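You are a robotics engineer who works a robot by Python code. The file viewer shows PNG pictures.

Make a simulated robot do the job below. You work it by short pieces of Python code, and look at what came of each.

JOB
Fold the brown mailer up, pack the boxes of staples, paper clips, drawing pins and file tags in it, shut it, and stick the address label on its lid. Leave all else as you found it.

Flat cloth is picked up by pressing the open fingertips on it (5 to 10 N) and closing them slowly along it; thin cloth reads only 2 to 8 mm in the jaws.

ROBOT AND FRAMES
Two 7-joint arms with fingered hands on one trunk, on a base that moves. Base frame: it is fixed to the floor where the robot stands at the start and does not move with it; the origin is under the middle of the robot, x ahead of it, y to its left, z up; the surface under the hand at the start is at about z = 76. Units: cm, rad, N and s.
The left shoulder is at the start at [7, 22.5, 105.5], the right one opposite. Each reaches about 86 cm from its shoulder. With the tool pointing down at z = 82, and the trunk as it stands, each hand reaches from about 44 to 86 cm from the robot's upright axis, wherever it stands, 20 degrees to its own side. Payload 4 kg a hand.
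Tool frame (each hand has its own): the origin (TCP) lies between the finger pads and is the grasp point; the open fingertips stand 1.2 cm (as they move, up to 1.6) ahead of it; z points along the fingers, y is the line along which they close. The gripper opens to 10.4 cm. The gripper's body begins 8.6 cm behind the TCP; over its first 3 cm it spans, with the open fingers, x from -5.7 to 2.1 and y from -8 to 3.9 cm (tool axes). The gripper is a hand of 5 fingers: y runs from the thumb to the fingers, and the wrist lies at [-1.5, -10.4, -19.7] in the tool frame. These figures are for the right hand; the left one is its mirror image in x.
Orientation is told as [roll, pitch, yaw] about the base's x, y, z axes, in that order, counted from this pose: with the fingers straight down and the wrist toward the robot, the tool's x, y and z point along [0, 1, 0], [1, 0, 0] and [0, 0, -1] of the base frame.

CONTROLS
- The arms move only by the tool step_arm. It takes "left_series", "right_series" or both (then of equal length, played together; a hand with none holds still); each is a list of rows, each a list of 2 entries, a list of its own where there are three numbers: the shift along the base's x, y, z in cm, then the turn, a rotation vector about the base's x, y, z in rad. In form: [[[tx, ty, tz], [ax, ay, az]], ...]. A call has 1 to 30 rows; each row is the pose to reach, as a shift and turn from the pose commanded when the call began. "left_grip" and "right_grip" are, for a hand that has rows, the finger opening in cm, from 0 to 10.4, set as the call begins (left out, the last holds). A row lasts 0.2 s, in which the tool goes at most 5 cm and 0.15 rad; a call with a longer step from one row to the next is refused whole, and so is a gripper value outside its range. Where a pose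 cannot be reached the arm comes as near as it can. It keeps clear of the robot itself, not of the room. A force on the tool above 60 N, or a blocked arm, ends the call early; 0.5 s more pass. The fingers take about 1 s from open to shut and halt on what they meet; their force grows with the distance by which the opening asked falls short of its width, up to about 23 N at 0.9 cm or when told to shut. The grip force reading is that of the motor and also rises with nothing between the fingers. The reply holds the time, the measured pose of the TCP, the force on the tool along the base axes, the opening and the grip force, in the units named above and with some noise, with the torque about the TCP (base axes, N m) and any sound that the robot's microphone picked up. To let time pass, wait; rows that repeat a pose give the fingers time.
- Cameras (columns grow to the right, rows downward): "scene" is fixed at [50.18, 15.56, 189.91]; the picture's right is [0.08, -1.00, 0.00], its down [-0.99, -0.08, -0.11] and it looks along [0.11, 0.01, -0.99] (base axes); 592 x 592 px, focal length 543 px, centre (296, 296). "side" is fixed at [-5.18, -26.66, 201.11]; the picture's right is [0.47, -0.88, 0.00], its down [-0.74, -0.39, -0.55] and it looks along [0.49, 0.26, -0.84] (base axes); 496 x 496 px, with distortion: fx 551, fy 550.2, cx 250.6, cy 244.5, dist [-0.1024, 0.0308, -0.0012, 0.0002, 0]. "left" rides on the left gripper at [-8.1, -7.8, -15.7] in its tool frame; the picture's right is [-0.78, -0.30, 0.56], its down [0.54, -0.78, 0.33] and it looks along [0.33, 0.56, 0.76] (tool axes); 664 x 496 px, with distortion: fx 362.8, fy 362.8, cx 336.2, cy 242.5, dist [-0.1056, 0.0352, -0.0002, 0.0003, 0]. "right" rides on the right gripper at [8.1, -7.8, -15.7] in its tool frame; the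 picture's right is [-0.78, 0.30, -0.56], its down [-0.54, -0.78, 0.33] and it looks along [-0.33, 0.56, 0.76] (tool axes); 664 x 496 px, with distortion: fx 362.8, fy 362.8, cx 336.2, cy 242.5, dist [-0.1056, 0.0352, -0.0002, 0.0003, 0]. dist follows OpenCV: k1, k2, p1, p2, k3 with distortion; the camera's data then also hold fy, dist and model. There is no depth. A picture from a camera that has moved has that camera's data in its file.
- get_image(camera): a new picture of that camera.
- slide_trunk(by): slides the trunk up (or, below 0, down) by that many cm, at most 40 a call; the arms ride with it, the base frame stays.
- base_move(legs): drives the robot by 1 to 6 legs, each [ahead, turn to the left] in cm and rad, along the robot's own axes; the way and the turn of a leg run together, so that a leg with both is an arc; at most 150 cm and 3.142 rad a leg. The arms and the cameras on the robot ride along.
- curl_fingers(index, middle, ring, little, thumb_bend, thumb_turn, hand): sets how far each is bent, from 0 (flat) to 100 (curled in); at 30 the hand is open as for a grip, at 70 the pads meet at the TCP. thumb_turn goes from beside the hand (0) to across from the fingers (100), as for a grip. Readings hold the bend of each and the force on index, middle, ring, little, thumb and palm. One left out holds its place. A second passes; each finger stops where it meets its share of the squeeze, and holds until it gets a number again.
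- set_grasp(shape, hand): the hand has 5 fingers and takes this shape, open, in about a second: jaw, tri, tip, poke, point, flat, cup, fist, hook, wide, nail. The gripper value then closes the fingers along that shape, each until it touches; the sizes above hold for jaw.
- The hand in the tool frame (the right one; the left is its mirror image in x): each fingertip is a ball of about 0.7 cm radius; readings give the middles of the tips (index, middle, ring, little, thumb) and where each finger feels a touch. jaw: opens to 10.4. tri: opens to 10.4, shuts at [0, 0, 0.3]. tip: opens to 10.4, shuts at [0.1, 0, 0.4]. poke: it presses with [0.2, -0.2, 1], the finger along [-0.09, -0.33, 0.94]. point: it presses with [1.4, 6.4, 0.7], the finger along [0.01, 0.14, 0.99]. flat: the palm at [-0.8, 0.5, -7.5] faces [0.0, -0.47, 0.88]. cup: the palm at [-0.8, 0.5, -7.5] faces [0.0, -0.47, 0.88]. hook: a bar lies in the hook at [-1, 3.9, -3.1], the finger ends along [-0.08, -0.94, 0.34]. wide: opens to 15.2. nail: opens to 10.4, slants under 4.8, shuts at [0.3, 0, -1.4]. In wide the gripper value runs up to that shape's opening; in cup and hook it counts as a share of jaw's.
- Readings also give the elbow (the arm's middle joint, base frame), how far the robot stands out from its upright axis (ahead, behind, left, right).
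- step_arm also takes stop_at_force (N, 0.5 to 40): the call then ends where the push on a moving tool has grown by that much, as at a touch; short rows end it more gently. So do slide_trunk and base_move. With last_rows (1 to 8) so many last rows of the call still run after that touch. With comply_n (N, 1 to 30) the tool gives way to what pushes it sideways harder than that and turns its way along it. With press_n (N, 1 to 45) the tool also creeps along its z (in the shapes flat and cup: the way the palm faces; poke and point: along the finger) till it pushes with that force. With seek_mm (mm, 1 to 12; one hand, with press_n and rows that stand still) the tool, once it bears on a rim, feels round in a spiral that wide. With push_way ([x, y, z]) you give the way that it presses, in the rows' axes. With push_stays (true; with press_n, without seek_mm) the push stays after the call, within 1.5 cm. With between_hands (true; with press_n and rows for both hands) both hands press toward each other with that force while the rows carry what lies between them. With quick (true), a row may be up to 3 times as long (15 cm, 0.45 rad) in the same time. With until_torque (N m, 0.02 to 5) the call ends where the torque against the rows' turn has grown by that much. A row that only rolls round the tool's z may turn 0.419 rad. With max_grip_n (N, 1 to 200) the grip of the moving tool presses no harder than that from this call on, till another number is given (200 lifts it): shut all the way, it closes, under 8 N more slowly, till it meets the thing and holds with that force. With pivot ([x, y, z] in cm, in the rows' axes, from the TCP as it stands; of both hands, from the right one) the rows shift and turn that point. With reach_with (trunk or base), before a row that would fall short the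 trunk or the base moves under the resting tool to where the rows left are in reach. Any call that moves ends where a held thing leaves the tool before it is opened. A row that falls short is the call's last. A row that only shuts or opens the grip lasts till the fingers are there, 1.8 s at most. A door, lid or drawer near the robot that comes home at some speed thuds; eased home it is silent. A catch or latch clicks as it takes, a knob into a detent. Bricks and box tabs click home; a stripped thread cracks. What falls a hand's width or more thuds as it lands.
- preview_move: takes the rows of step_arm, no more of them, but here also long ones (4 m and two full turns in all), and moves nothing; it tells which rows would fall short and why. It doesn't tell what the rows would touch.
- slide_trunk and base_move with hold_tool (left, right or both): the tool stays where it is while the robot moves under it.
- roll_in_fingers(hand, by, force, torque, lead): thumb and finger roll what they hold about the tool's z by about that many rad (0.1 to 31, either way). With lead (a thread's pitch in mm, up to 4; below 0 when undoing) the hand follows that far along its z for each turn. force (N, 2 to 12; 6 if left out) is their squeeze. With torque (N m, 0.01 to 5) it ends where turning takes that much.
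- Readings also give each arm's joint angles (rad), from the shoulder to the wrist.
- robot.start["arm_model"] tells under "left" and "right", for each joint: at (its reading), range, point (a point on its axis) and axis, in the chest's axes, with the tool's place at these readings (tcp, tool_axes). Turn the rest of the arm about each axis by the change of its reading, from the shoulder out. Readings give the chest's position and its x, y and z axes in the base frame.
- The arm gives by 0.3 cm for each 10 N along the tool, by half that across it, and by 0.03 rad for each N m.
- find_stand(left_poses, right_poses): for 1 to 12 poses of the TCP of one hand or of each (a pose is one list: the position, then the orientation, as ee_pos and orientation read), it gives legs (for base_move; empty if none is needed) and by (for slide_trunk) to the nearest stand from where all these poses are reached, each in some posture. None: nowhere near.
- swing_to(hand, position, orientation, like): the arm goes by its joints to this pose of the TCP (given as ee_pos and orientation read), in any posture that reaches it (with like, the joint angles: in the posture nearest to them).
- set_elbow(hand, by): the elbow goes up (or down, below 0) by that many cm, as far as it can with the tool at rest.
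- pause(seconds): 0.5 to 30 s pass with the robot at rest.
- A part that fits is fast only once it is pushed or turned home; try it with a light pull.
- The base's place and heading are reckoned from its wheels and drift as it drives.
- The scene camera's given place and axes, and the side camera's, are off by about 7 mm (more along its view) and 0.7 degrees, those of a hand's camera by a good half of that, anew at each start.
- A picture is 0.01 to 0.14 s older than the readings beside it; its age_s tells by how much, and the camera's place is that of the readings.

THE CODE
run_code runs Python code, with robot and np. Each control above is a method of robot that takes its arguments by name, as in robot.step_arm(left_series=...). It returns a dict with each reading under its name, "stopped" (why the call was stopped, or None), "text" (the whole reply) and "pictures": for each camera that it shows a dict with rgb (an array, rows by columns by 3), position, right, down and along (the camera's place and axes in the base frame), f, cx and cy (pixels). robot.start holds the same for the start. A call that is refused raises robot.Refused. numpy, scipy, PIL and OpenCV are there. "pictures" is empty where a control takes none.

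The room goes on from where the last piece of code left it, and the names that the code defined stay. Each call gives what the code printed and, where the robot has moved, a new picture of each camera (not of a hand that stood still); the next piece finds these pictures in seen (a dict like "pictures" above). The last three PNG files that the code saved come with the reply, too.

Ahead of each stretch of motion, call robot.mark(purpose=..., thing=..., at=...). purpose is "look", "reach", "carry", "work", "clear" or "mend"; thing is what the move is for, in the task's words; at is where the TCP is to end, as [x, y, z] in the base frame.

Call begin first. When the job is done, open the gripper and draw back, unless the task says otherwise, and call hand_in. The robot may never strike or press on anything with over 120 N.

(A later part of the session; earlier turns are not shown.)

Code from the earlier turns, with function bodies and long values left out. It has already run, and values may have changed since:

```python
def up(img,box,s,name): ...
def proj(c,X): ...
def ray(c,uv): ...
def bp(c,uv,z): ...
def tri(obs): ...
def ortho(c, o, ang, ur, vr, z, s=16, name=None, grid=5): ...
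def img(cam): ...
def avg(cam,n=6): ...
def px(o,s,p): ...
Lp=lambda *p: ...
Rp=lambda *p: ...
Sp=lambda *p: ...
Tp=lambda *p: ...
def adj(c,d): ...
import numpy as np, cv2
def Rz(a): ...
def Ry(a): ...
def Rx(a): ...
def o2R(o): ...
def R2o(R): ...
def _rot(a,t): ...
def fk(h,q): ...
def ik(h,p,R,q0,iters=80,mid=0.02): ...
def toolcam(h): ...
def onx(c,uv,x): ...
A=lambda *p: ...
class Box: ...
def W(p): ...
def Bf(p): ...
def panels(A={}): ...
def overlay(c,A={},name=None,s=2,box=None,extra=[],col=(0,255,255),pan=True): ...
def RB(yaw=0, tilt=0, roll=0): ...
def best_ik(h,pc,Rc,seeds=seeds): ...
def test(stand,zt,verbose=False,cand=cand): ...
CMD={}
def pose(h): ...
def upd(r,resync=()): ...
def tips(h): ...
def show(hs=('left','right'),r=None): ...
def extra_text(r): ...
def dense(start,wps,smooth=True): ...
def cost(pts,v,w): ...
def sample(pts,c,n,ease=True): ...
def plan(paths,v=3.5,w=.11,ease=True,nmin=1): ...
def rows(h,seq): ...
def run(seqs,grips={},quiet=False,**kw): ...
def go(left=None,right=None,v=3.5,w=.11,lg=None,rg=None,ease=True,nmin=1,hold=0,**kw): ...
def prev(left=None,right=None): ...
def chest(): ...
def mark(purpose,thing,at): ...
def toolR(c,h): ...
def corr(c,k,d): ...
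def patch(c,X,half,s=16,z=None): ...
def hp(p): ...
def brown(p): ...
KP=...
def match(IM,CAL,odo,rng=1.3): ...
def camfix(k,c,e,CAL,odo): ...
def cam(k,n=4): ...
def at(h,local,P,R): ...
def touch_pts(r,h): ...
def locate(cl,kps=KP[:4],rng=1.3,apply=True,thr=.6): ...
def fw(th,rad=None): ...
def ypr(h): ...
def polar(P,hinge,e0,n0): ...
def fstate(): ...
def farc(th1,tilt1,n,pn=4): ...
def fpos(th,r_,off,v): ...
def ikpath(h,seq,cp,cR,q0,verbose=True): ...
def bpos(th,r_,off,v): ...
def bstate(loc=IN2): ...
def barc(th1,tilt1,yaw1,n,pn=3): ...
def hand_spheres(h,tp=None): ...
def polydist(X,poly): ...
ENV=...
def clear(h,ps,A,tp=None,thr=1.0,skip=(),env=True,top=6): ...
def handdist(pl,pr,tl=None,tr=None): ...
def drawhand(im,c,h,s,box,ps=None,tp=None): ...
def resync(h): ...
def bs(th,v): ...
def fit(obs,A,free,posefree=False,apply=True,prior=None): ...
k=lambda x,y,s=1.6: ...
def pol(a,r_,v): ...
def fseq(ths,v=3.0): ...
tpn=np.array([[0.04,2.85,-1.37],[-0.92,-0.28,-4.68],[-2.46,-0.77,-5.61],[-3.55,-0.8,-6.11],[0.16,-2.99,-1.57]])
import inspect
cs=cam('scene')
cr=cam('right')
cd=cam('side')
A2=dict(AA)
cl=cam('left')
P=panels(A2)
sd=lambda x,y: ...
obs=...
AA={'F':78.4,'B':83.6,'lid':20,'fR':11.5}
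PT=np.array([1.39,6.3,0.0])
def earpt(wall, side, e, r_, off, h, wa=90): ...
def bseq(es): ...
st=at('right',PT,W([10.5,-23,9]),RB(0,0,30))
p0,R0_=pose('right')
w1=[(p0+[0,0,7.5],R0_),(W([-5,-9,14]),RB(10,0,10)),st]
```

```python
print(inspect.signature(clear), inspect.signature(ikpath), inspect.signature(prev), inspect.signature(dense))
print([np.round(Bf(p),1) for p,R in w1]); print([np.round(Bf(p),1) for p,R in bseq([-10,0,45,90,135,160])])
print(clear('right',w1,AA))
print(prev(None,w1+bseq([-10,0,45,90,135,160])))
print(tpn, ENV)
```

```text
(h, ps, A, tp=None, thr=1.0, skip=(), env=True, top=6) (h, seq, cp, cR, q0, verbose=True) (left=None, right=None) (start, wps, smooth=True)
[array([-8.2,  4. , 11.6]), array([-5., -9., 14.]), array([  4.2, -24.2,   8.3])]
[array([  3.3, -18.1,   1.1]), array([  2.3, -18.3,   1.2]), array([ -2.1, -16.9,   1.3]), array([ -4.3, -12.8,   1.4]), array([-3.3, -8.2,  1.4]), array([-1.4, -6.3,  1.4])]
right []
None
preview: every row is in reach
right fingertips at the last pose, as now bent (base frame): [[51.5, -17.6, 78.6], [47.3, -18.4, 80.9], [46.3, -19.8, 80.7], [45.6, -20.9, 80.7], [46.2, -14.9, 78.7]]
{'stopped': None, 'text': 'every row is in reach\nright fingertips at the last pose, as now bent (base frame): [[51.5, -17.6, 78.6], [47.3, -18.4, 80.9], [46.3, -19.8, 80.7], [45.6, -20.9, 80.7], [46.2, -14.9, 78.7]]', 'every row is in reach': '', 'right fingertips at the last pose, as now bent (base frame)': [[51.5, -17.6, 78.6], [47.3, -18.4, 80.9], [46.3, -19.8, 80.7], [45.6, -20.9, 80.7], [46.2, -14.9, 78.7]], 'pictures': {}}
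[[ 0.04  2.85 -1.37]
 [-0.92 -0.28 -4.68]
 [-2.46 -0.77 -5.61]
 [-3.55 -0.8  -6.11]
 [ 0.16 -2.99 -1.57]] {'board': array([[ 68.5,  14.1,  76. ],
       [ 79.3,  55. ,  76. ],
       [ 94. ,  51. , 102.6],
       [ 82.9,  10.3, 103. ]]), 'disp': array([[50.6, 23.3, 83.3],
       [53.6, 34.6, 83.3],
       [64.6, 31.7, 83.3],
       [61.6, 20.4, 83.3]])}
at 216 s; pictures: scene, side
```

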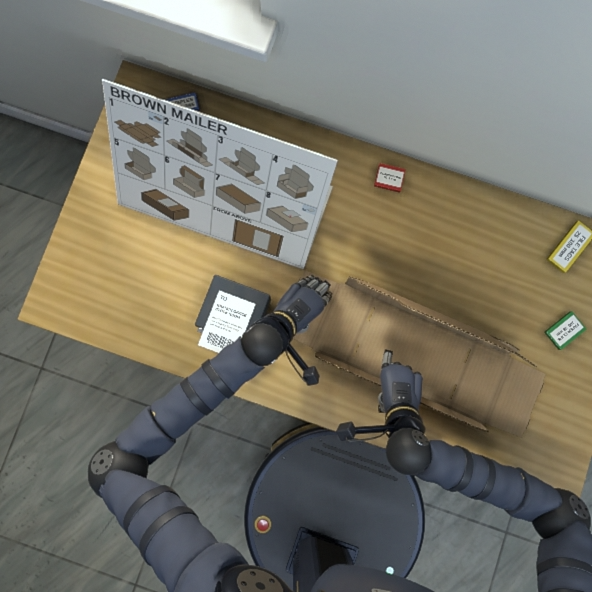

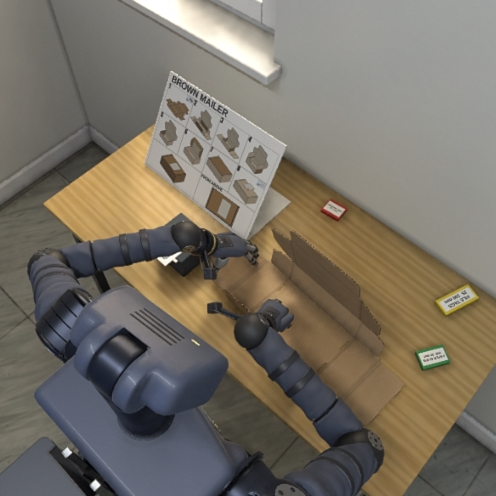

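```python
mark('reach','back right ear of the mailer',bseq([-10])[0][0])
go(right=w1)
r=robot.set_grasp(shape='point',hand='right'); upd(r)
show(); print(r['text'][:1800])
p,R=pose('right'); tpp=(tips('right')-p)@R; print(np.round(tpp,2))
```

```text
> ['left_still pressing with: 20', 'left_touch: [-, [1.02, 6.26, 1.23], -, -, [-0.05, -6.43, 0.72]]', "right joints allow a turn about the tool's z of: [2.269, -0.349]"]
left box [-1.31 23.29  0.88] rpy [ -0.2  -1.7 -19.5] err [-0.1   0.13  0.07] F(box) [-3.7 -0.2 21.4] w 9.28 ff [0.0, 10.0, 0.1, 0.0, 10.7, 0.1] q [ 0.25  0.96 -0.53  1.88  0.83 -0.9   0.18]
right box [  4.34 -24.24   8.14] rpy [30.2  0.  -0.1] err [ 0.14 -0.03 -0.17] F(box) [0.1 0.7 0.7] w 0.0 ff [0.0, 0.0, 0.0, 0.0, 0.0, 0.0] q [ 0.43  0.98 -0.68  1.98  0.82 -0.85  1.04]
t 220.3 stopped: None
time_s: 220.3
left_ee_pos: [59.08, 12.25, 77.16]
left_orientation: [-0.003, -0.029, -0.677]
left_ft_force: [-3.6, 1.0, 21.4]
left_still pressing with: 20
left_wrist_torque: [0.11, 0.02, 0.11]
left_width: 9.28
left_grip_force: 0.0
left_shape: jaw
left_bend: [31.0, 30.0, 30.0, 31.0, 38.0, 97.0]
left_finger forces: [0.0, 10.0, 0.1, 0.0, 10.7, 0.1]
left_fingertips: [[-0.64, 5.67, 0.28], [1.09, 6.03, 0.22], [2.64, 5.93, -0.03], [4.27, 5.63, -1.82], [-0.04, -5.76, 0.03]]
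left_touch: [-, [1.05, 6.22, 1.12], -, -, [-0.07, -6.4, 0.67]]
left_joint angles: [0.246, 0.955, -0.527, 1.885, 0.827, -0.901, 0.183]
left_elbow: [29.4, 41.8, 97.91]
right_ee_pos: [48.72, -34.48, 84.42]
right_orientation: [0.527, 0.0, -0.338]
right_ft_force: [0.3, 0.6, 0.7]
right_wrist_torque: [-0.03, 0.0, -0.01]
right_width: 0.0
right_grip_force: 0.1
right_shape: point
right_bend: [28.0, 96.0, 97.0, 96.0, 99.0, 59.0]
right_finger forces: [0.0, 0.0, 0.0, 0.0, 0.0, 0.0]
right_fingertips: [[1.41, 6.38, -0.15], [-0.9, -0.89, -5.14], [-2.43, -1.03, -5.69], [-3.59, -0.94, -5.97], [1.88, 3.29, -2.67]]
right_joint angles: [0.428, 0.981, -0.682, 1.984, 0.822, -0.846, 1.038]
right_elbow: [6.75, -53.71, 99.77]
trunk travel left (down, up): [-66.2, 27.8]
robot x, y, heading: [3.63, -1.49, -0.259]
stands out: [59.3, 27.0, 56.8, 57.4]
chest position: [3.39, -1.65, 116.71]
chest axes: [[0.9654, -0.2609, 0.0023], [0.2609, 0.9654, 0.0012], [-0.0025, -0.0006, 1.0]]
[[ 1.41  6.38 -0.15]
 [-0.9  -0.89 -5.14]
 [-2.43 -1.03 -5.69]
 [-3.59 -0.94 -5.97]
 [ 1.88  3.29 -2.67]]
at 220 s; pictures: scene, right, side
```

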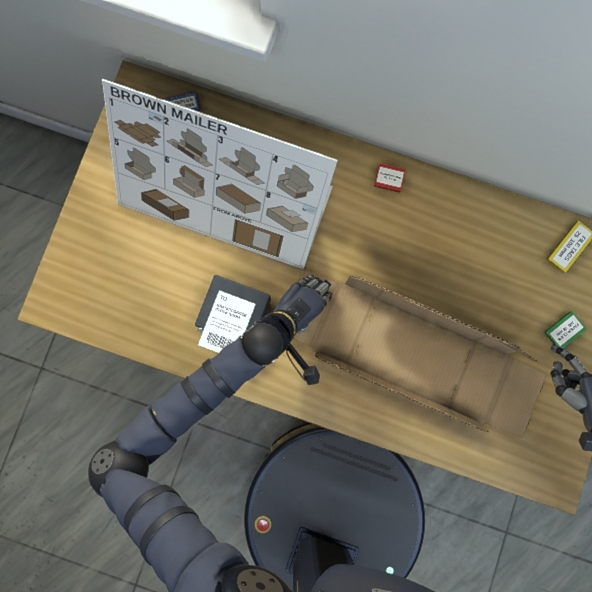

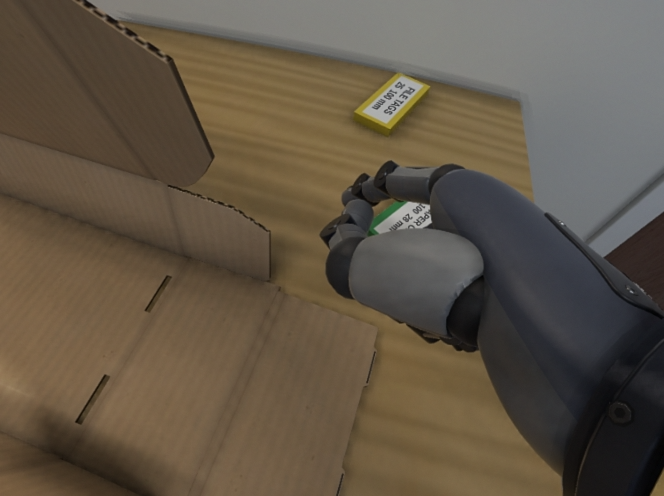

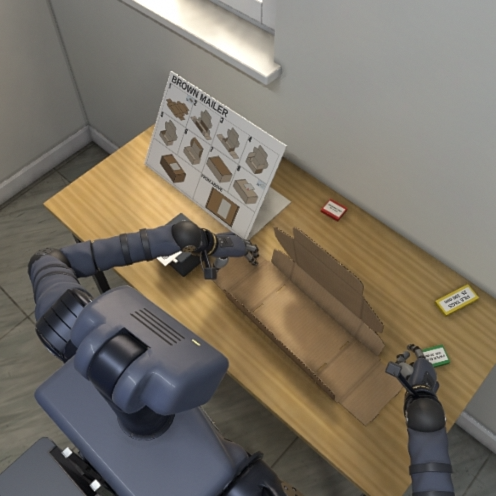

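```python
cs=cam('scene'); cr=cam('right'); cd=cam('side')
locate([cs,cr],KP[:4],True)
PT=tpp[0].copy()
for e in [-10,0,15,30,50,70,90,110,130,150,160]:
    A2=dict(AA); A2['BR']=max(e,0); A2['B']=88 if e<100 else 83
    print(e,end=' '); clear('right',bseq([e]),A2,tp=tpp,thr=1.3,skip=())
overlay(cr,AA,'a.png',1.6)
```

```text
locate n 3 shift [-0.12  0.09  0.43] res 0.06
-10 right [(0.4, 'thumbtip', 'BR', '@0'), (1.0, 'index', 'BR', '@0'), (1.0, 'indextip', 'BR', '@0')]
0 right [(0.0, 'indextip', 'BR', '@0'), (0.1, 'index', 'BR', '@0')]
15 right [(0.0, 'indextip', 'BR', '@0'), (0.4, 'index', 'BR', '@0'), (1.1, 'thumbtip', 'BR', '@0'), (1.2, 'indextip', 'R', '@0')]
30 right [(0.0, 'indextip', 'BR', '@0'), (0.7, 'index', 'BR', '@0'), (0.9, 'thumbtip', 'BR', '@0'), (1.3, 'indextip', 'R', '@0')]
50 right [(0.0, 'indextip', 'BR', '@0'), (0.8, 'thumbtip', 'BR', '@0'), (1.0, 'index', 'BR', '@0')]
70 right [(0.0, 'indextip', 'BR', '@0'), (1.0, 'thumbtip', 'BR', '@0'), (1.2, 'index', 'BR', '@0')]
90 right [(0.0, 'indextip', 'BR', '@0'), (0.9, 'thenar', 'FR', '@0'), (1.2, 'index', 'BR', '@0')]
110 right [(0.1, 'indextip', 'BR', '@0'), (0.7, 'thenar', 'FR', '@0'), (1.2, 'index', 'BR', '@0')]
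130 right [(0.1, 'indextip', 'BR', '@0'), (0.8, 'palm', 'FR', '@0'), (1.1, 'index', 'BR', '@0'), (1.3, 'thenar', 'FR', '@0')]
150 right [(0.2, 'indextip', 'BR', '@0'), (0.9, 'index', 'BR', '@0'), (1.1, 'palm', 'FR', '@0')]
160 right [(0.2, 'indextip', 'BR', '@0'), (0.7, 'index', 'BR', '@0'), (1.3, 'indextip', 'base', '@0')]
at 223 s; pictures: a.png
```

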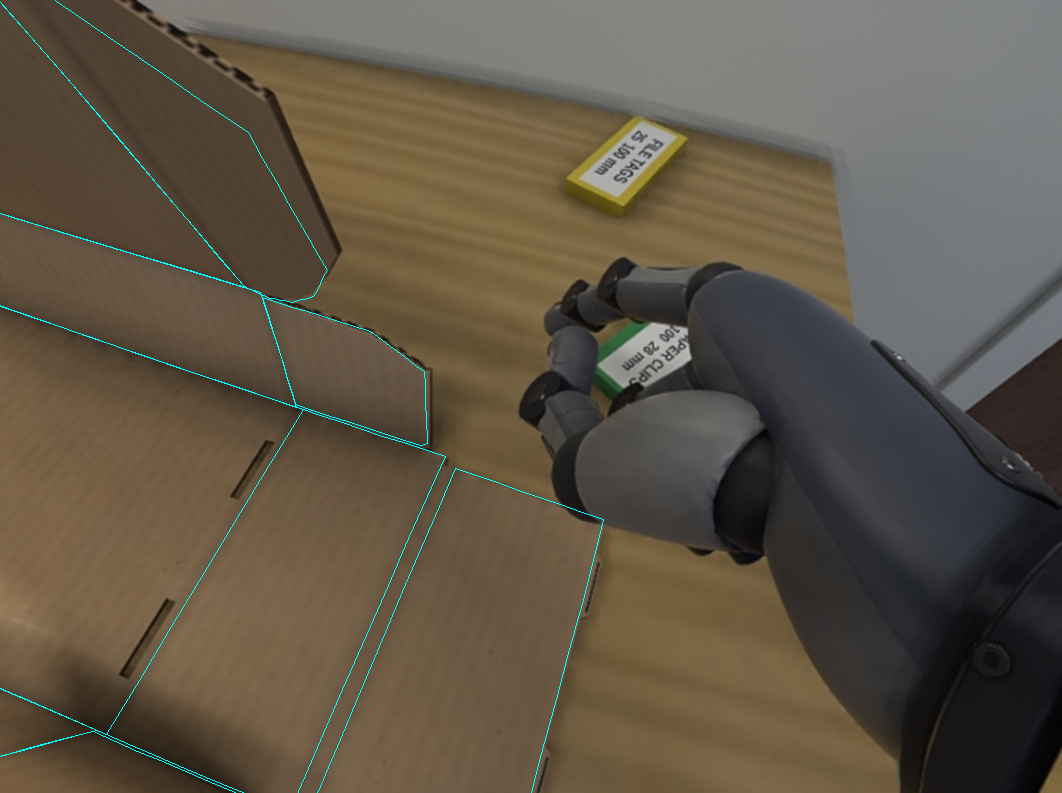

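```python
obs=[(cr,k(270,93),'fR',5),(cr,k(341,250),'fR',4),(cr,k(150,12),'fR',(5,6)),(cr,k(431,369),'BR',3),(cr,k(375,331),'BR',4)]
A3=fit(obs,AA,['B','lid','fR'])
overlay(cr,A3,'a.png',1.6); overlay(cd,A3,'c.png',4,(200,200,430,440))
def bseq(es):
    return [at('right',PT,W(earpt('B',-1,e,np.interp(e,[0,90,160],[5.9,5.8,5.9]),.85,1.9,88)),RB(np.interp(e,[0,60,110,160],[0,12,14,0]),0,np.interp(e,[0,160],[34,31]))) for e in es]
for e in [-8,0,15,30,50,70,90,110,130,150,160]:
    A2=dict(A3); A2['BR']=max(e,0); A2['B']=88 if e<100 else 83
    print(e,end=' '); clear('right',bseq([e]),A2,tp=tpp,thr=1.5,skip=())
```

```text
{'B': 82.0, 'lid': 18.0, 'fR': 10.4} pose  res(mm) [ 1.   0.7 -0.4 -0.1 -0.2 -2.   0.  -1.  -1.2]
-8 right [(0.6, 'thumbtip', 'BR', '@0'), (0.8, 'index', 'BR', '@0'), (0.8, 'indextip', 'BR', '@0'), (1.4, 'indextip', 'table', '@0')]
0 right [(0.0, 'indextip', 'BR', '@0'), (0.1, 'index', 'BR', '@0'), (1.3, 'indextip', 'R', '@0'), (1.4, 'indextip', 'table', '@0'), (1.4, 'thumbtip', 'BR', '@0')]
15 right [(0.0, 'indextip', 'BR', '@0'), (0.5, 'index', 'BR', '@0'), (1.1, 'indextip', 'R', '@0'), (1.1, 'thumbtip', 'BR', '@0'), (1.5, 'indextip', 'table', '@0')]
30 right [(0.0, 'indextip', 'BR', '@0'), (0.8, 'index', 'BR', '@0'), (0.8, 'thumbtip', 'BR', '@0'), (1.2, 'indextip', 'R', '@0')]
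50 right [(0.0, 'indextip', 'BR', '@0'), (1.0, 'thumbtip', 'BR', '@0'), (1.1, 'index', 'BR', '@0'), (1.2, 'indextip', 'R', '@0')]
70 right [(0.0, 'indextip', 'BR', '@0'), (1.2, 'index', 'BR', '@0'), (1.3, 'indextip', 'R', '@0'), (1.4, 'thumbtip', 'BR', '@0')]
90 right [(0.0, 'indextip', 'BR', '@0'), (1.1, 'index', 'BR', '@0'), (1.3, 'indextip', 'R', '@0'), (1.3, 'indextip', 'base', '@0')]
110 right [(0.1, 'indextip', 'BR', '@0'), (1.0, 'index', 'BR', '@0'), (1.3, 'indextip', 'base', '@0')]
130 right [(0.1, 'indextip', 'BR', '@0'), (0.8, 'index', 'BR', '@0'), (1.3, 'indextip', 'base', '@0')]
150 right [(0.2, 'indextip', 'BR', '@0'), (0.6, 'index', 'BR', '@0'), (1.2, 'indextip', 'base', '@0')]
160 right [(0.2, 'indextip', 'BR', '@0'), (0.5, 'index', 'BR', '@0'), (1.2, 'indextip', 'base', '@0')]
at 223 s; pictures: a.png, c.png
```

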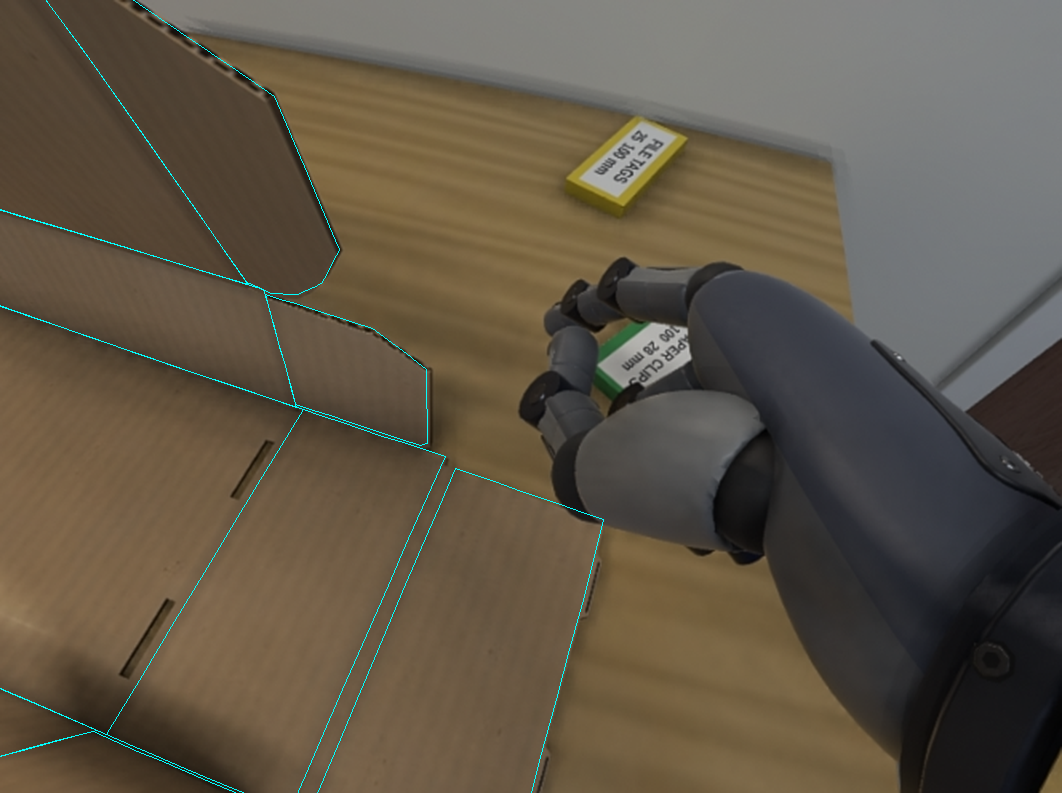

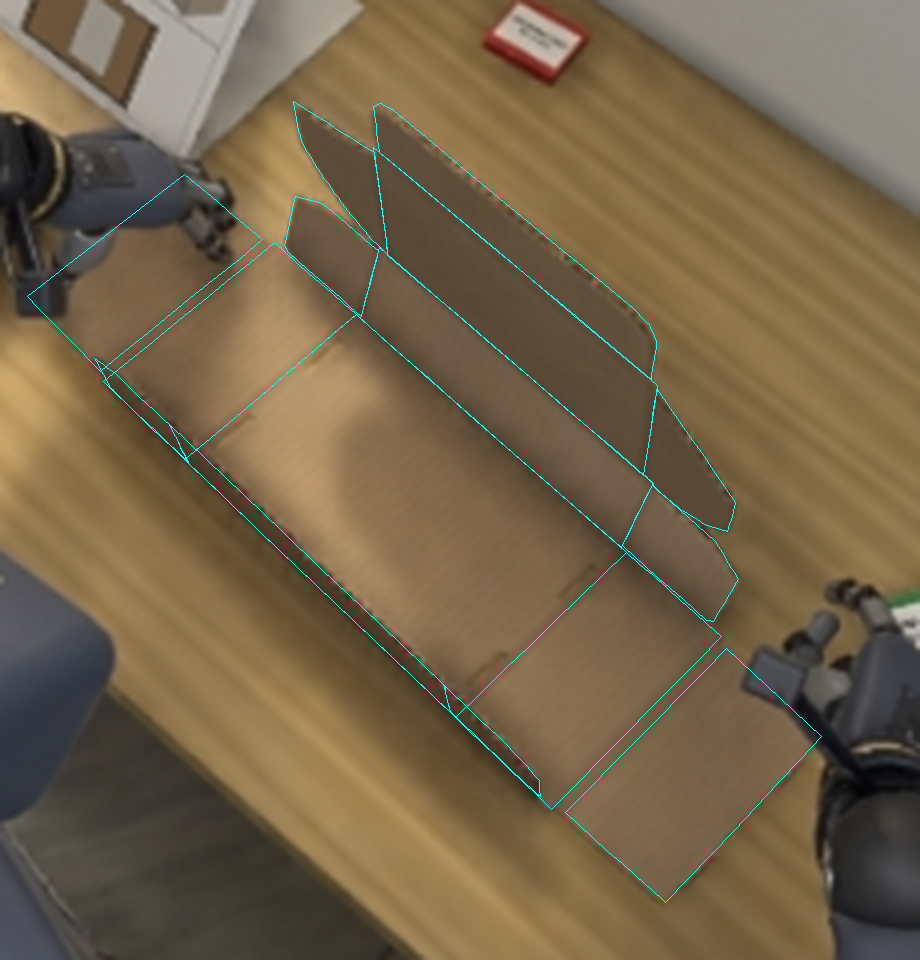

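```python
AA=A3
go(right=[at('right',PT,W([9.6,-20.3,2.6]),RB(0,0,34))]+bseq([-7]))
mark('work','back right ear of the mailer',bseq([155])[0][0])
run({'right':bseq([-2,3,9,16,24,33,43,54,65,76,87,98,108,117,125,131,135])})
show()
cs=cam('scene'); cr=cam('right')
A2=dict(AA); A2['BR']=135
overlay(cr,A2,'a.png',1.6); overlay(cs,A2,'b.png',3,(280,250,560,470))
```

```text
> ['left_still pressing with: 20', 'left_touch: [-, [1.04, 6.1, 1.12], -, -, [-0.14, -6.5, 0.67]]', "right joints allow a turn about the tool's z of: [2.443, -0.349]"]
  > ['left_still pressing with: 20', 'left_touch: [-, [1.04, 6.19, 1.18], -, -, [-0.05, -6.39, 0.72]]', 'right_touch: [[1.99, 6.85, 0.49], -, -, -, -]', "right joints allow a turn about the tool's z of: [1.396, -0.698]"]
left box [-0.93 23.15  0.96] rpy [  0.   -1.7 -20.3] err [-0.02  0.08  0.15] F(box) [-2.1 -0.5 19.7] w 9.28 ff [0.0, 8.8, 0.0, 0.1, 11.8, 0.0] q [ 0.25  0.96 -0.53  1.88  0.83 -0.9   0.18]
right box [-3.18 -9.48  1.1 ] rpy [31.7 -0.2  7. ] err [-0.    0.17 -0.1 ] F(box) [-1.1 -1.   0.4] w 0.01 ff [0.6, 0.0, 0.0, 0.0, 0.1, 0.0] q [ 0.3   0.63 -0.83  2.01  0.4  -0.91  1.12]
t 230.4 stopped: None
at 231 s; pictures: scene, right, side, a.png, b.png
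```

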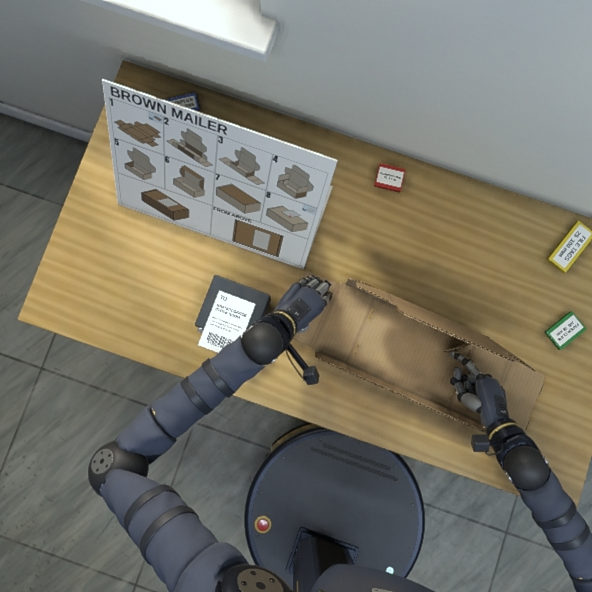

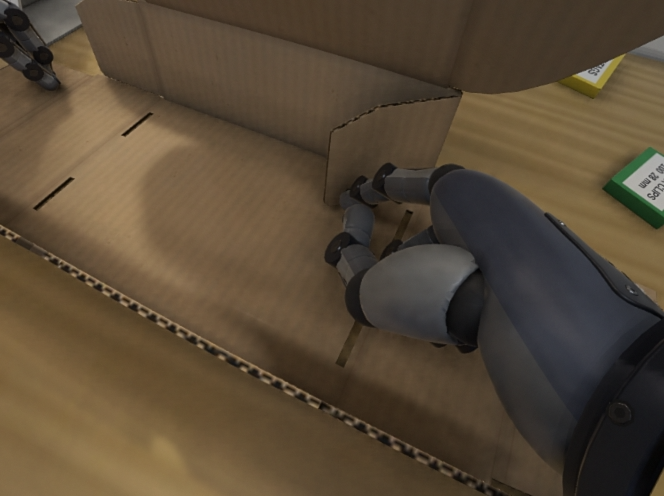

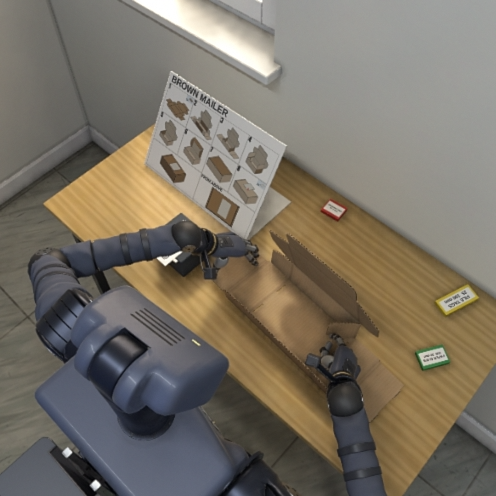

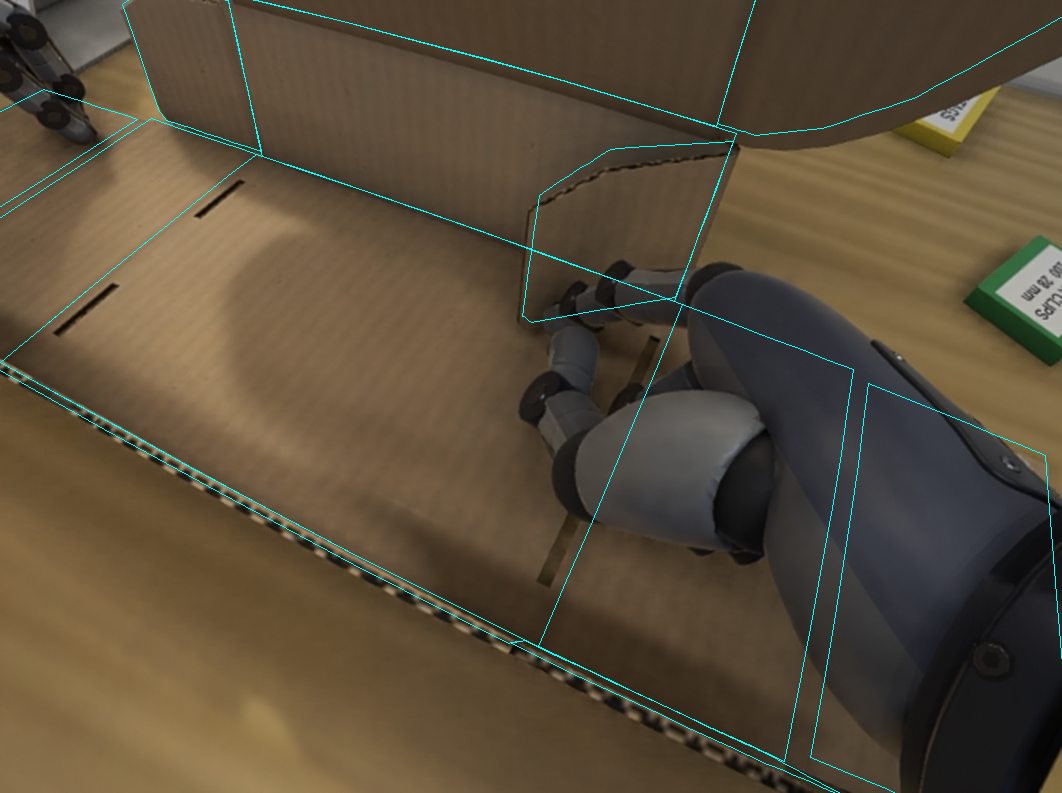

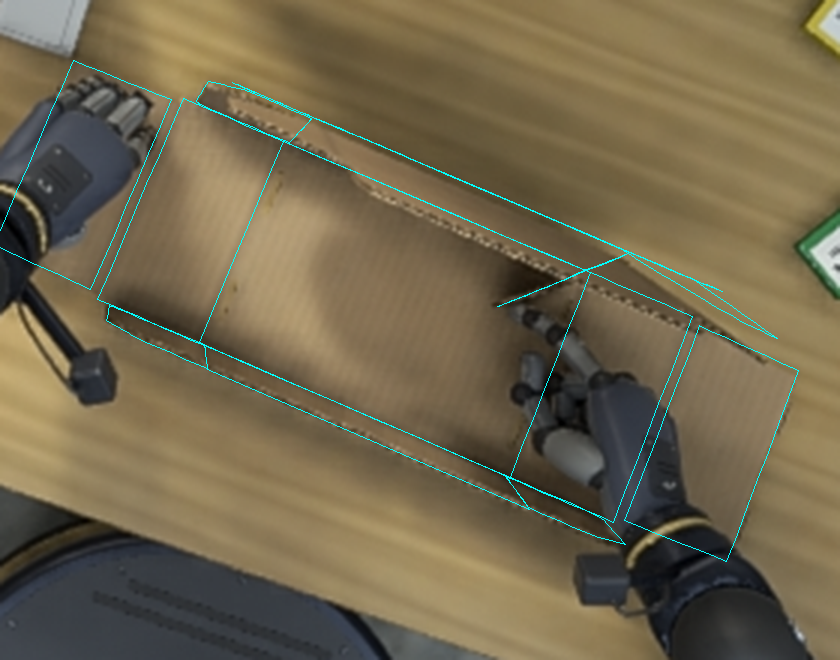

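```python
run({'right':bseq([139,144,149,153,157,160,163,165])},stop_at_force=2.5)
show()
cr=cam('right'); A2=dict(AA); A2['BR']=163; A2['B']=84; overlay(cr,A2,'a.png',1.6)
r=robot.pause(seconds=8); upd(r); show()
run({'right':bseq([160,152,142,130,118,106,95,86,79,74])})
cs=cam('scene'); cr=cam('right')
A2['BR']=88
overlay(cr,A2,'b.png',1.6); overlay(cs,A2,'c.png',3,(280,250,560,470)); show()
```

```text
> ['left_still pressing with: 20', 'left_touch: [-, [1.05, 6.24, 1.14], -, -, [-0.05, -6.38, 0.81]]', 'right_touch: [[1.85, 6.85, 0.61], -, -, -, -]', "right joints allow a turn about the tool's z of: [1.396, -0.873]"]
left box [-0.89 23.19  0.96] rpy [ -0.1  -1.6 -20.4] err [0.02 0.11 0.15] F(box) [-1.1  0.8 20.1] w 9.24 ff [0.0, 8.2, 0.0, 0.1, 12.1, 0.0] q [ 0.25  0.96 -0.53  1.88  0.84 -0.9   0.18]
right box [-1.   -6.98  0.89] rpy [31.3 -0.2  0.1] err [-0.04 -0.02 -0.24] F(box) [-0.2  0.8  0.4] w 9.58 ff [0.6, 0.1, 0.0, 0.0, 0.0, 0.0] q [ 0.3   0.48 -0.82  1.95  0.24 -1.02  1.22]
t 235.1 stopped: None
left box [-0.84 23.13  0.97] rpy [ -0.1  -1.7 -20.2] err [0.08 0.06 0.16] F(box) [-0.9 -0.3 20.3] w 9.28 ff [0.1, 8.3, 0.0, 0.1, 11.9, 0.0] q [ 0.25  0.96 -0.53  1.88  0.83 -0.9   0.18]
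right box [-1.01 -6.98  0.9 ] rpy [31.3 -0.2  0.1] err [-0.05 -0.03 -0.23] F(box) [-0.5 -0.4  0.3] w 9.58 ff [0.5, 0.0, 0.0, 0.0, 0.0, 0.1] q [ 0.3   0.48 -0.82  1.95  0.24 -1.02  1.22]
t 244.3 stopped: None
  > ['left_still pressing with: 20', 'left_touch: [-, [1.02, 6.24, 1.24], -, -, [-0.05, -6.45, 0.87]]', "right joints allow a turn about the tool's z of: [2.269, -0.349]"]
left box [-0.82 23.12  0.98] rpy [ -0.1  -1.8 -20.3] err [0.09 0.05 0.17] F(box) [-1.  -0.5 20.8] w 9.38 ff [0.1, 9.3, 0.0, 0.1, 10.9, 0.0] q [ 0.25  0.96 -0.53  1.88  0.83 -0.9   0.18]
right box [ -3.59 -16.31   1.  ] rpy [32.9  0.1 12.9] err [-0.02 -0.12 -0.2 ] F(box) [0.3 0.2 0.1] w 9.58 ff [0.1, 0.0, 0.0, 0.0, 0.1, 0.0] q [ 0.3   0.87 -0.82  2.    0.73 -0.7   0.92]
t 246.8 stopped: None
at 247 s; pictures: scene, right, side, a.png, b.png, c.png
```

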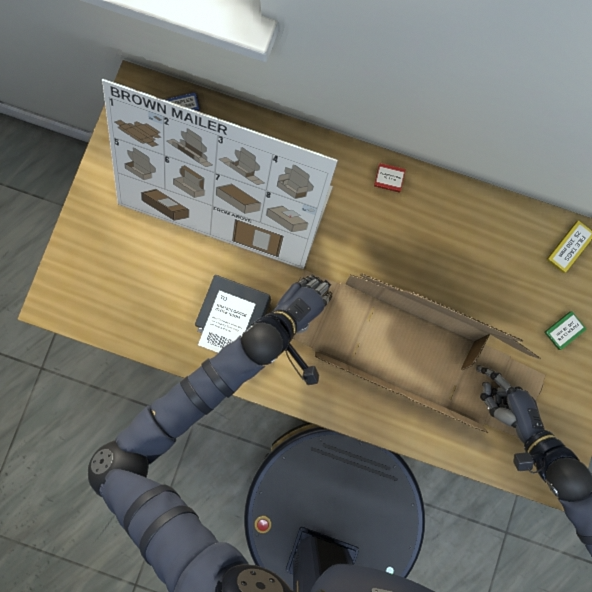

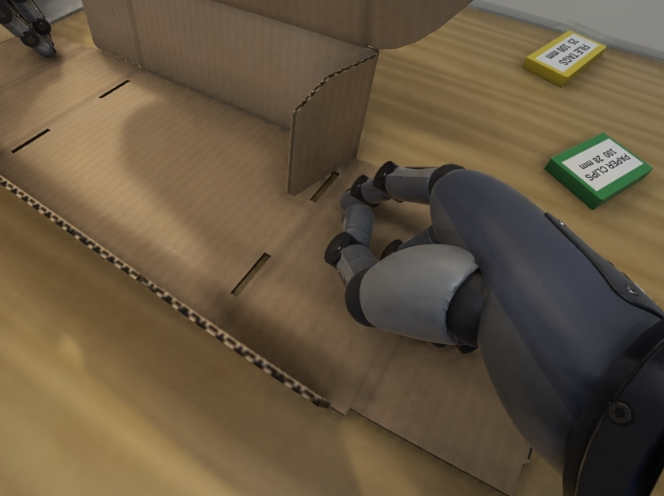

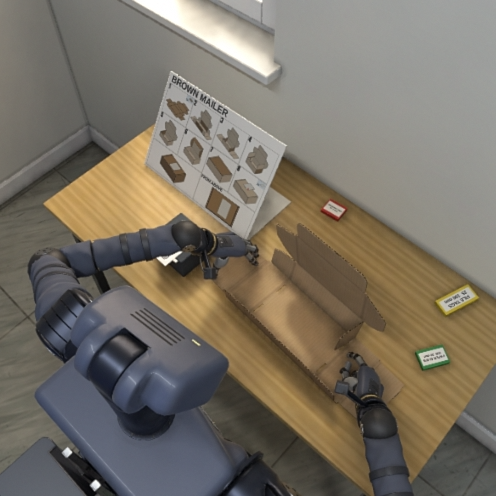

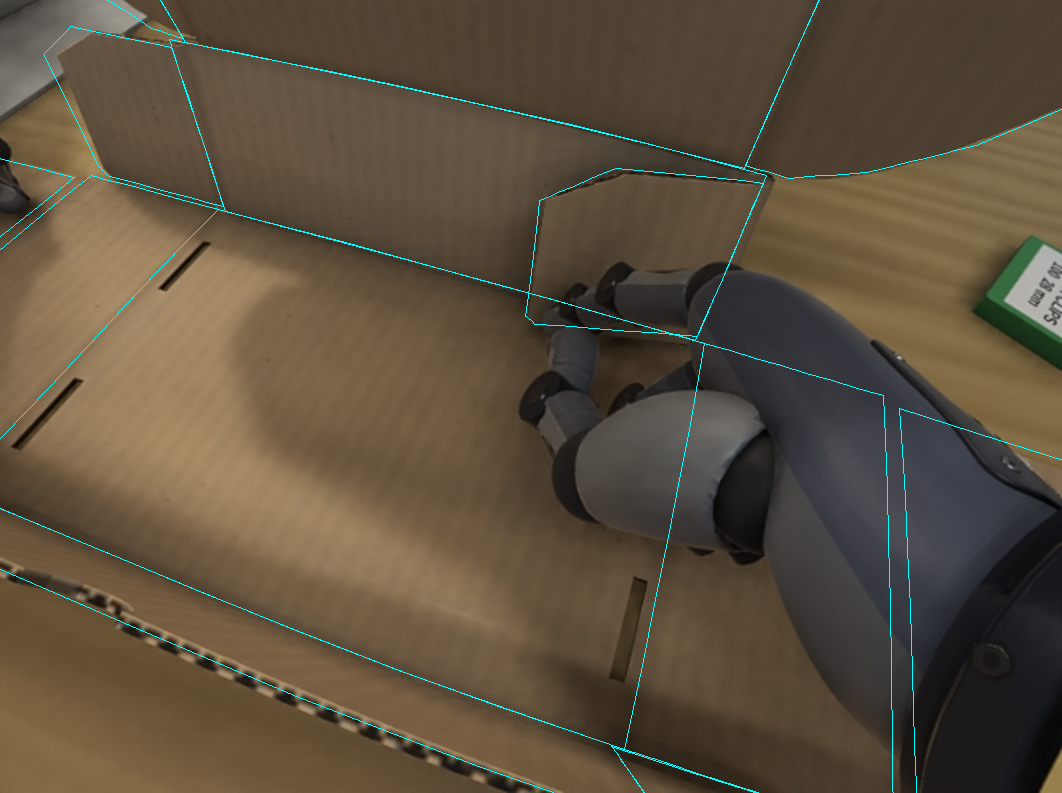

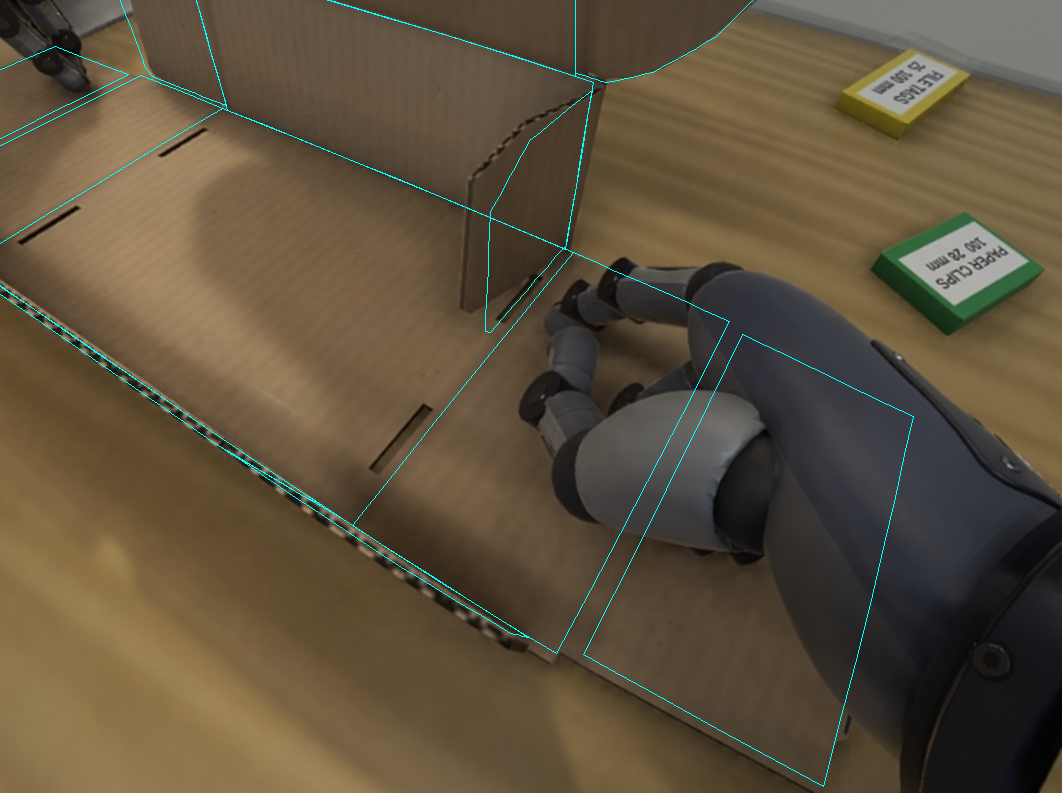

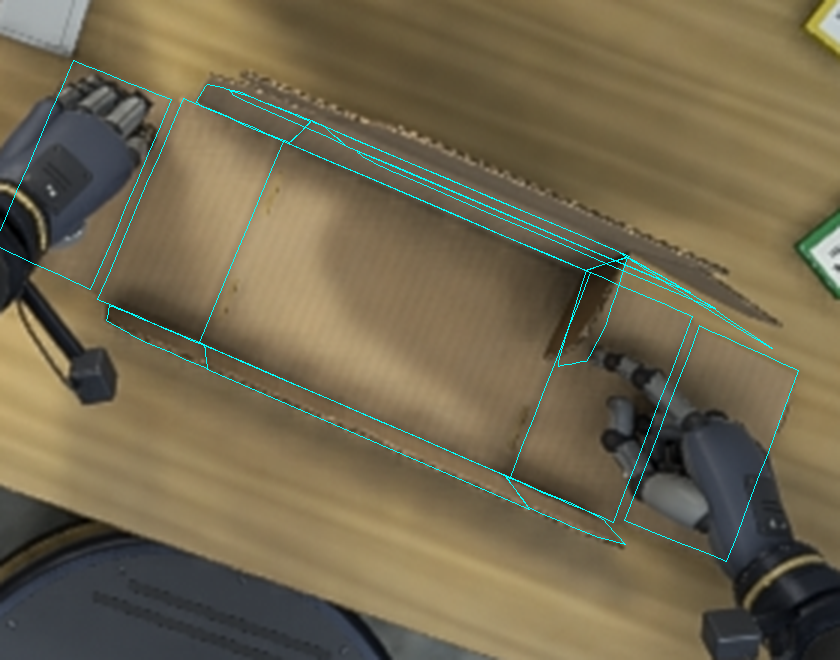

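```python
obs=[(cr,k(470,180),'BR',3),(cr,k(522,126),'BR',4),(cr,k(465,310),'BR',1),(cr,k(602,90),'BR',5),(cr,k(250,470),'F',(2,3)),(cr,k(512,646),'FR',3),
     (cs,(280+730/3,250+272/3),'tk',2),(cs,(280+500/3,250+170/3),'tk',(3,4)),(cs,(280+780/3,250+324/3),'fR',5)]
AA['BR']=98
AA=fit(obs,AA,['B','lid','F','BR'])
tpj=np.array([[0.6,5.9,0.3],[-1.1,5.9,0.4],[-2.8,6,0],[-4.3,5.7,-1.9],[0,-6,0.2]])
def feseq(es):
    return [at('right',tpj[0],W(earpt('F',-1,e,np.interp(e,[0,90,160],[5.6,5.7,5.9]),.85,2.1,np.interp(e,[0,30,100,160],[78,85,82,76]))),RB(np.interp(e,[0,50,110,160],[-30,-22,-4,0]),np.interp(e,[0,90],[-3,-3]),0)) for e in es]
w1=[at('right',PT,W([0,-21,3.5]),RB(5,0,25)),at('right',PT,W([-6,-22.5,4]),RB(-12,0,12)),at('right',PT,W([-10.3,-21,3.5]),RB(-30,-3,0))]
ds=dense(CMD['right'],w1)
clear('right',ds,AA,tp=tpp,thr=1.5); clear('right',w1[-1:],AA,tp=tpj,thr=1.5)
for e in [-8,0,15,30,50,70,90,110,130,150,158]:
    A2=dict(AA); A2['FR']=max(e,0); A2['F']=np.interp(e,[0,30,100,160],[78,85,82,76])
    print(e,end=' '); clear('right',feseq([e]),A2,tp=tpj,thr=1.5,skip=())
r=prev(None,w1+feseq([-8,20,50,90,130,158]))
```

```text
{'B': 80.0, 'lid': 17.5, 'F': 77.7, 'BR': 97.1} pose  res(mm) [-0.1 -0.2 -0.9 -2.8  1.3  0.5 -1.4 -1.3 -0.5 -0.6 -1.9 -0.6 -1.7  0.4
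  1.8  1.2]
right [(1.3, 'indextip', 'R', '@1')]
right []
-8 right [(-0.5, 'index', 'FR', '@0'), (0.1, 'indextip', 'FR', '@0'), (0.4, 'middle', 'FR', '@0'), (0.9, 'middletip', 'FR', '@0'), (1.2, 'middletip', 'table', '@0'), (1.3, 'indextip', 'table', '@0')]
0 right [(-0.9, 'index', 'FR', '@0'), (-0.7, 'indextip', 'FR', '@0'), (-0.3, 'middle', 'FR', '@0'), (0.1, 'middletip', 'FR', '@0'), (1.3, 'middletip', 'table', '@0'), (1.3, 'ring', 'FR', '@0'), (1.4, 'indextip', 'R', '@0'), (1.4, 'indextip', 'table', '@0'), (1.5, 'ringtip', 'FR', '@0')]
15 right [(-1.0, 'index', 'FR', '@0'), (-0.6, 'indextip', 'FR', '@0'), (0.3, 'middle', 'FR', '@0'), (0.6, 'middletip', 'FR', '@0'), (1.3, 'middletip', 'R', '@0'), (1.4, 'indextip', 'R', '@0')]
30 right [(-0.7, 'index', 'FR', '@0'), (-0.4, 'indextip', 'FR', '@0'), (0.8, 'middle', 'FR', '@0'), (1.1, 'middletip', 'FR', '@0'), (1.4, 'middletip', 'R', '@0'), (1.5, 'indextip', 'R', '@0')]
50 right [(-0.6, 'index', 'FR', '@0'), (-0.3, 'indextip', 'FR', '@0'), (1.1, 'middle', 'FR', '@0'), (1.4, 'middletip', 'FR', '@0')]
70 right [(-0.5, 'index', 'FR', '@0'), (-0.2, 'indextip', 'FR', '@0'), (1.4, 'middle', 'FR', '@0')]
90 right [(-0.3, 'index', 'FR', '@0'), (-0.1, 'indextip', 'FR', '@0')]
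110 right [(0.0, 'index', 'FR', '@0'), (0.0, 'indextip', 'FR', '@0')]
130 right [(0.0, 'indextip', 'FR', '@0'), (0.3, 'index', 'FR', '@0'), (1.3, 'middletip', 'FR', '@0')]
150 right [(0.0, 'indextip', 'FR', '@0'), (0.5, 'index', 'FR', '@0'), (0.8, 'middletip', 'FR', '@0'), (1.4, 'middle', 'FR', '@0')]
158 right [(0.0, 'indextip', 'FR', '@0'), (0.6, 'index', 'FR', '@0'), (0.6, 'middletip', 'FR', '@0'), (1.3, 'middle', 'FR', '@0'), (1.5, 'ringtip', 'FR', '@0')]
preview: every row is in reach
right fingertips at the last pose, as now bent (base frame): [[46.1, -13.5, 79.1], [39.1, -13.5, 85.1], [38.4, -15.0, 85.7], [38.0, -16.1, 86.1], [43.5, -12.2, 81.9]]
at 249 s; pictures: scene, side
```

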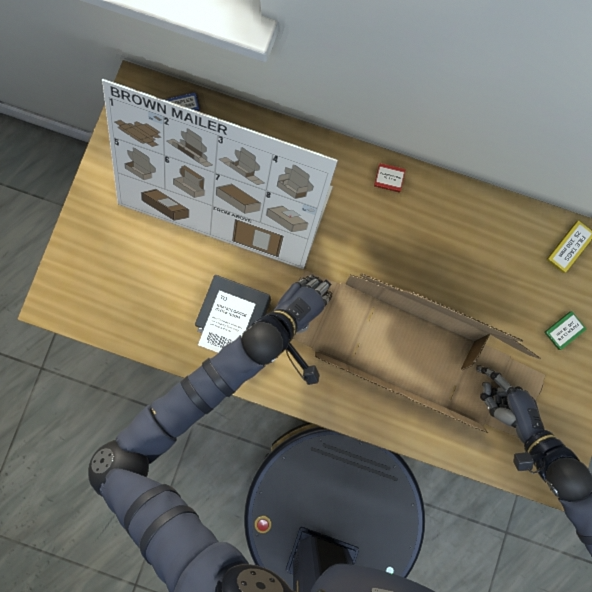

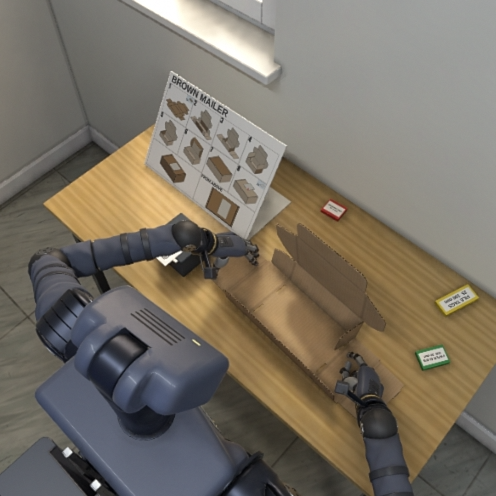

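```python
def feseq(es):
    return [at('right',tpj[0],W(earpt('F',-1,e,np.interp(e,[0,90,160],[5.6,5.7,5.9]),np.interp(e,[0,100],[1.2,.85]),2.1,np.interp(e,[0,30,100,160],[78,85,82,76]))),RB(np.interp(e,[0,50,110,160],[-30,-22,-4,0]),np.interp(e,[0,90,160],[3,0,0]),0)) for e in es]
w1=[at('right',PT,W([0,-21,3.5]),RB(5,0,25)),at('right',PT,W([-6,-23,4]),RB(-12,0,12)),at('right',PT,W([-11,-21,3.3]),RB(-30,3,0))]
r=prev(None,w1+feseq([-12,20,50,90,130,158]))
assert 'every row' in r['text']
clear('right',feseq([-12]),AA,tp=tpj,thr=1.0)
mark('reach','front right ear of the mailer',feseq([-12])[0][0])
go(right=w1)
r=robot.set_grasp(shape='jaw',hand='right'); upd(r)
go(right=feseq([-12]))
mark('work','front right ear of the mailer',feseq([157])[0][0])
run({'right':feseq([-7,-1,6,14,23,33,43,54,65,76,87,98,108,118,127,135,142,148,153,156,158])})
show()
cr=cam('right'); A2=dict(AA); A2['FR']=157; overlay(cr,A2,'a.png',1.6)
r=robot.pause(seconds=4); upd(r); show()
run({'right':feseq([154,146,136,124,112,100,90,82,76,72])})
cs=cam('scene'); cr=cam('right')
A2['FR']=90
overlay(cr,A2,'b.png',1.6); overlay(cs,A2,'c.png',3,(280,250,560,470)); show()
```

```text
preview: every row is in reach
right fingertips at the last pose, as now bent (base frame): [[46.1, -13.5, 79.1], [38.8, -13.4, 84.8], [38.0, -14.8, 85.4], [37.6, -16.0, 85.8], [43.3, -12.1, 81.8]]
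right [(0.5, 'thumbtip', 'table', '@0'), (0.6, 'index', 'FR', '@0'), (1.0, 'indextip', 'FR', '@0')]
  > ['left_still pressing with: 20', 'left_touch: [-, [0.95, 6.18, 1.19], -, -, [-0.11, -6.27, 0.85]]', "right joints allow a turn about the tool's z of: [0.524, -6.109]"]
  > ['left_still pressing with: 20', 'left_touch: [-, [1.0, 6.26, 1.11], -, -, [-0.07, -6.44, 0.77]]', "right joints allow a turn about the tool's z of: [0.349, -6.283]"]
  > ['left_still pressing with: 20', 'left_touch: [-, [0.99, 6.29, 1.14], -, -, [-0.1, -6.41, 0.77]]', 'right_touch: [[0.62, 4.35, 0.69], -, -, -, -]', "right joints allow a turn about the tool's z of: [0.524, -4.712]"]
left box [-0.8  23.13  1.  ] rpy [ -0.2  -1.9 -20.1] err [0.11 0.06 0.19] F(box) [-0.  -0.5 20.1] w 9.38 ff [0.0, 7.2, 0.0, 0.0, 13.3, 0.1] q [ 0.24  0.96 -0.52  1.88  0.83 -0.9   0.18]
right box [-11.27  -6.87   2.72] rpy [ 0.2 -0.2 -0.6] err [-0.08 -0.13 -0.33] F(box) [ 1.1 -1.   0. ] w 10.09 ff [0.7, 0.0, 0.0, 0.1, 0.1, 0.1] q [ 0.16  0.15 -0.94  2.15 -0.34 -1.76  0.92]
t 260.5 stopped: None
left box [-0.8  23.11  0.98] rpy [ -0.2  -1.8 -20.1] err [0.11 0.04 0.17] F(box) [-0.7 -0.9 19.4] w 9.38 ff [0.1, 8.6, 0.1, 0.1, 11.7, 0.0] q [ 0.25  0.96 -0.53  1.88  0.83 -0.9   0.18]
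right box [-11.3   -6.91   2.69] rpy [ 0.2 -0.2 -0.6] err [-0.11 -0.18 -0.36] F(box) [1.2 0.5 0. ] w 10.08 ff [0.6, 0.0, 0.1, 0.0, 0.0, 0.1] q [ 0.16  0.15 -0.94  2.15 -0.34 -1.76  0.92]
t 265.6 stopped: None
  > ['left_still pressing with: 20', 'left_touch: [-, [0.98, 6.18, 1.11], -, -, [-0.12, -6.37, 0.75]]', "right joints allow a turn about the tool's z of: [0.524, -4.887]"]
left box [-0.78 23.13  0.98] rpy [ -0.2  -1.8 -20.1] err [0.13 0.05 0.17] F(box) [ 0.8 -1.  20.9] w 9.38 ff [0.0, 8.0, 0.1, 0.1, 12.3, 0.1] q [ 0.25  0.96 -0.52  1.88  0.83 -0.9   0.18]
right box [ -8.71 -13.     2.66] rpy [  0.2  -0.7 -15.6] err [ 0.01 -0.04 -0.27] F(box) [-0.2 -0.1  0. ] w 10.34 ff [0.0, 0.0, 0.1, 0.0, 0.0, 0.1] q [ 0.13  0.2  -0.81  2.17 -0.38 -1.82  1.02]
t 268.0 stopped: None
at 269 s; pictures: scene, right, side, a.png, b.png, c.png
```

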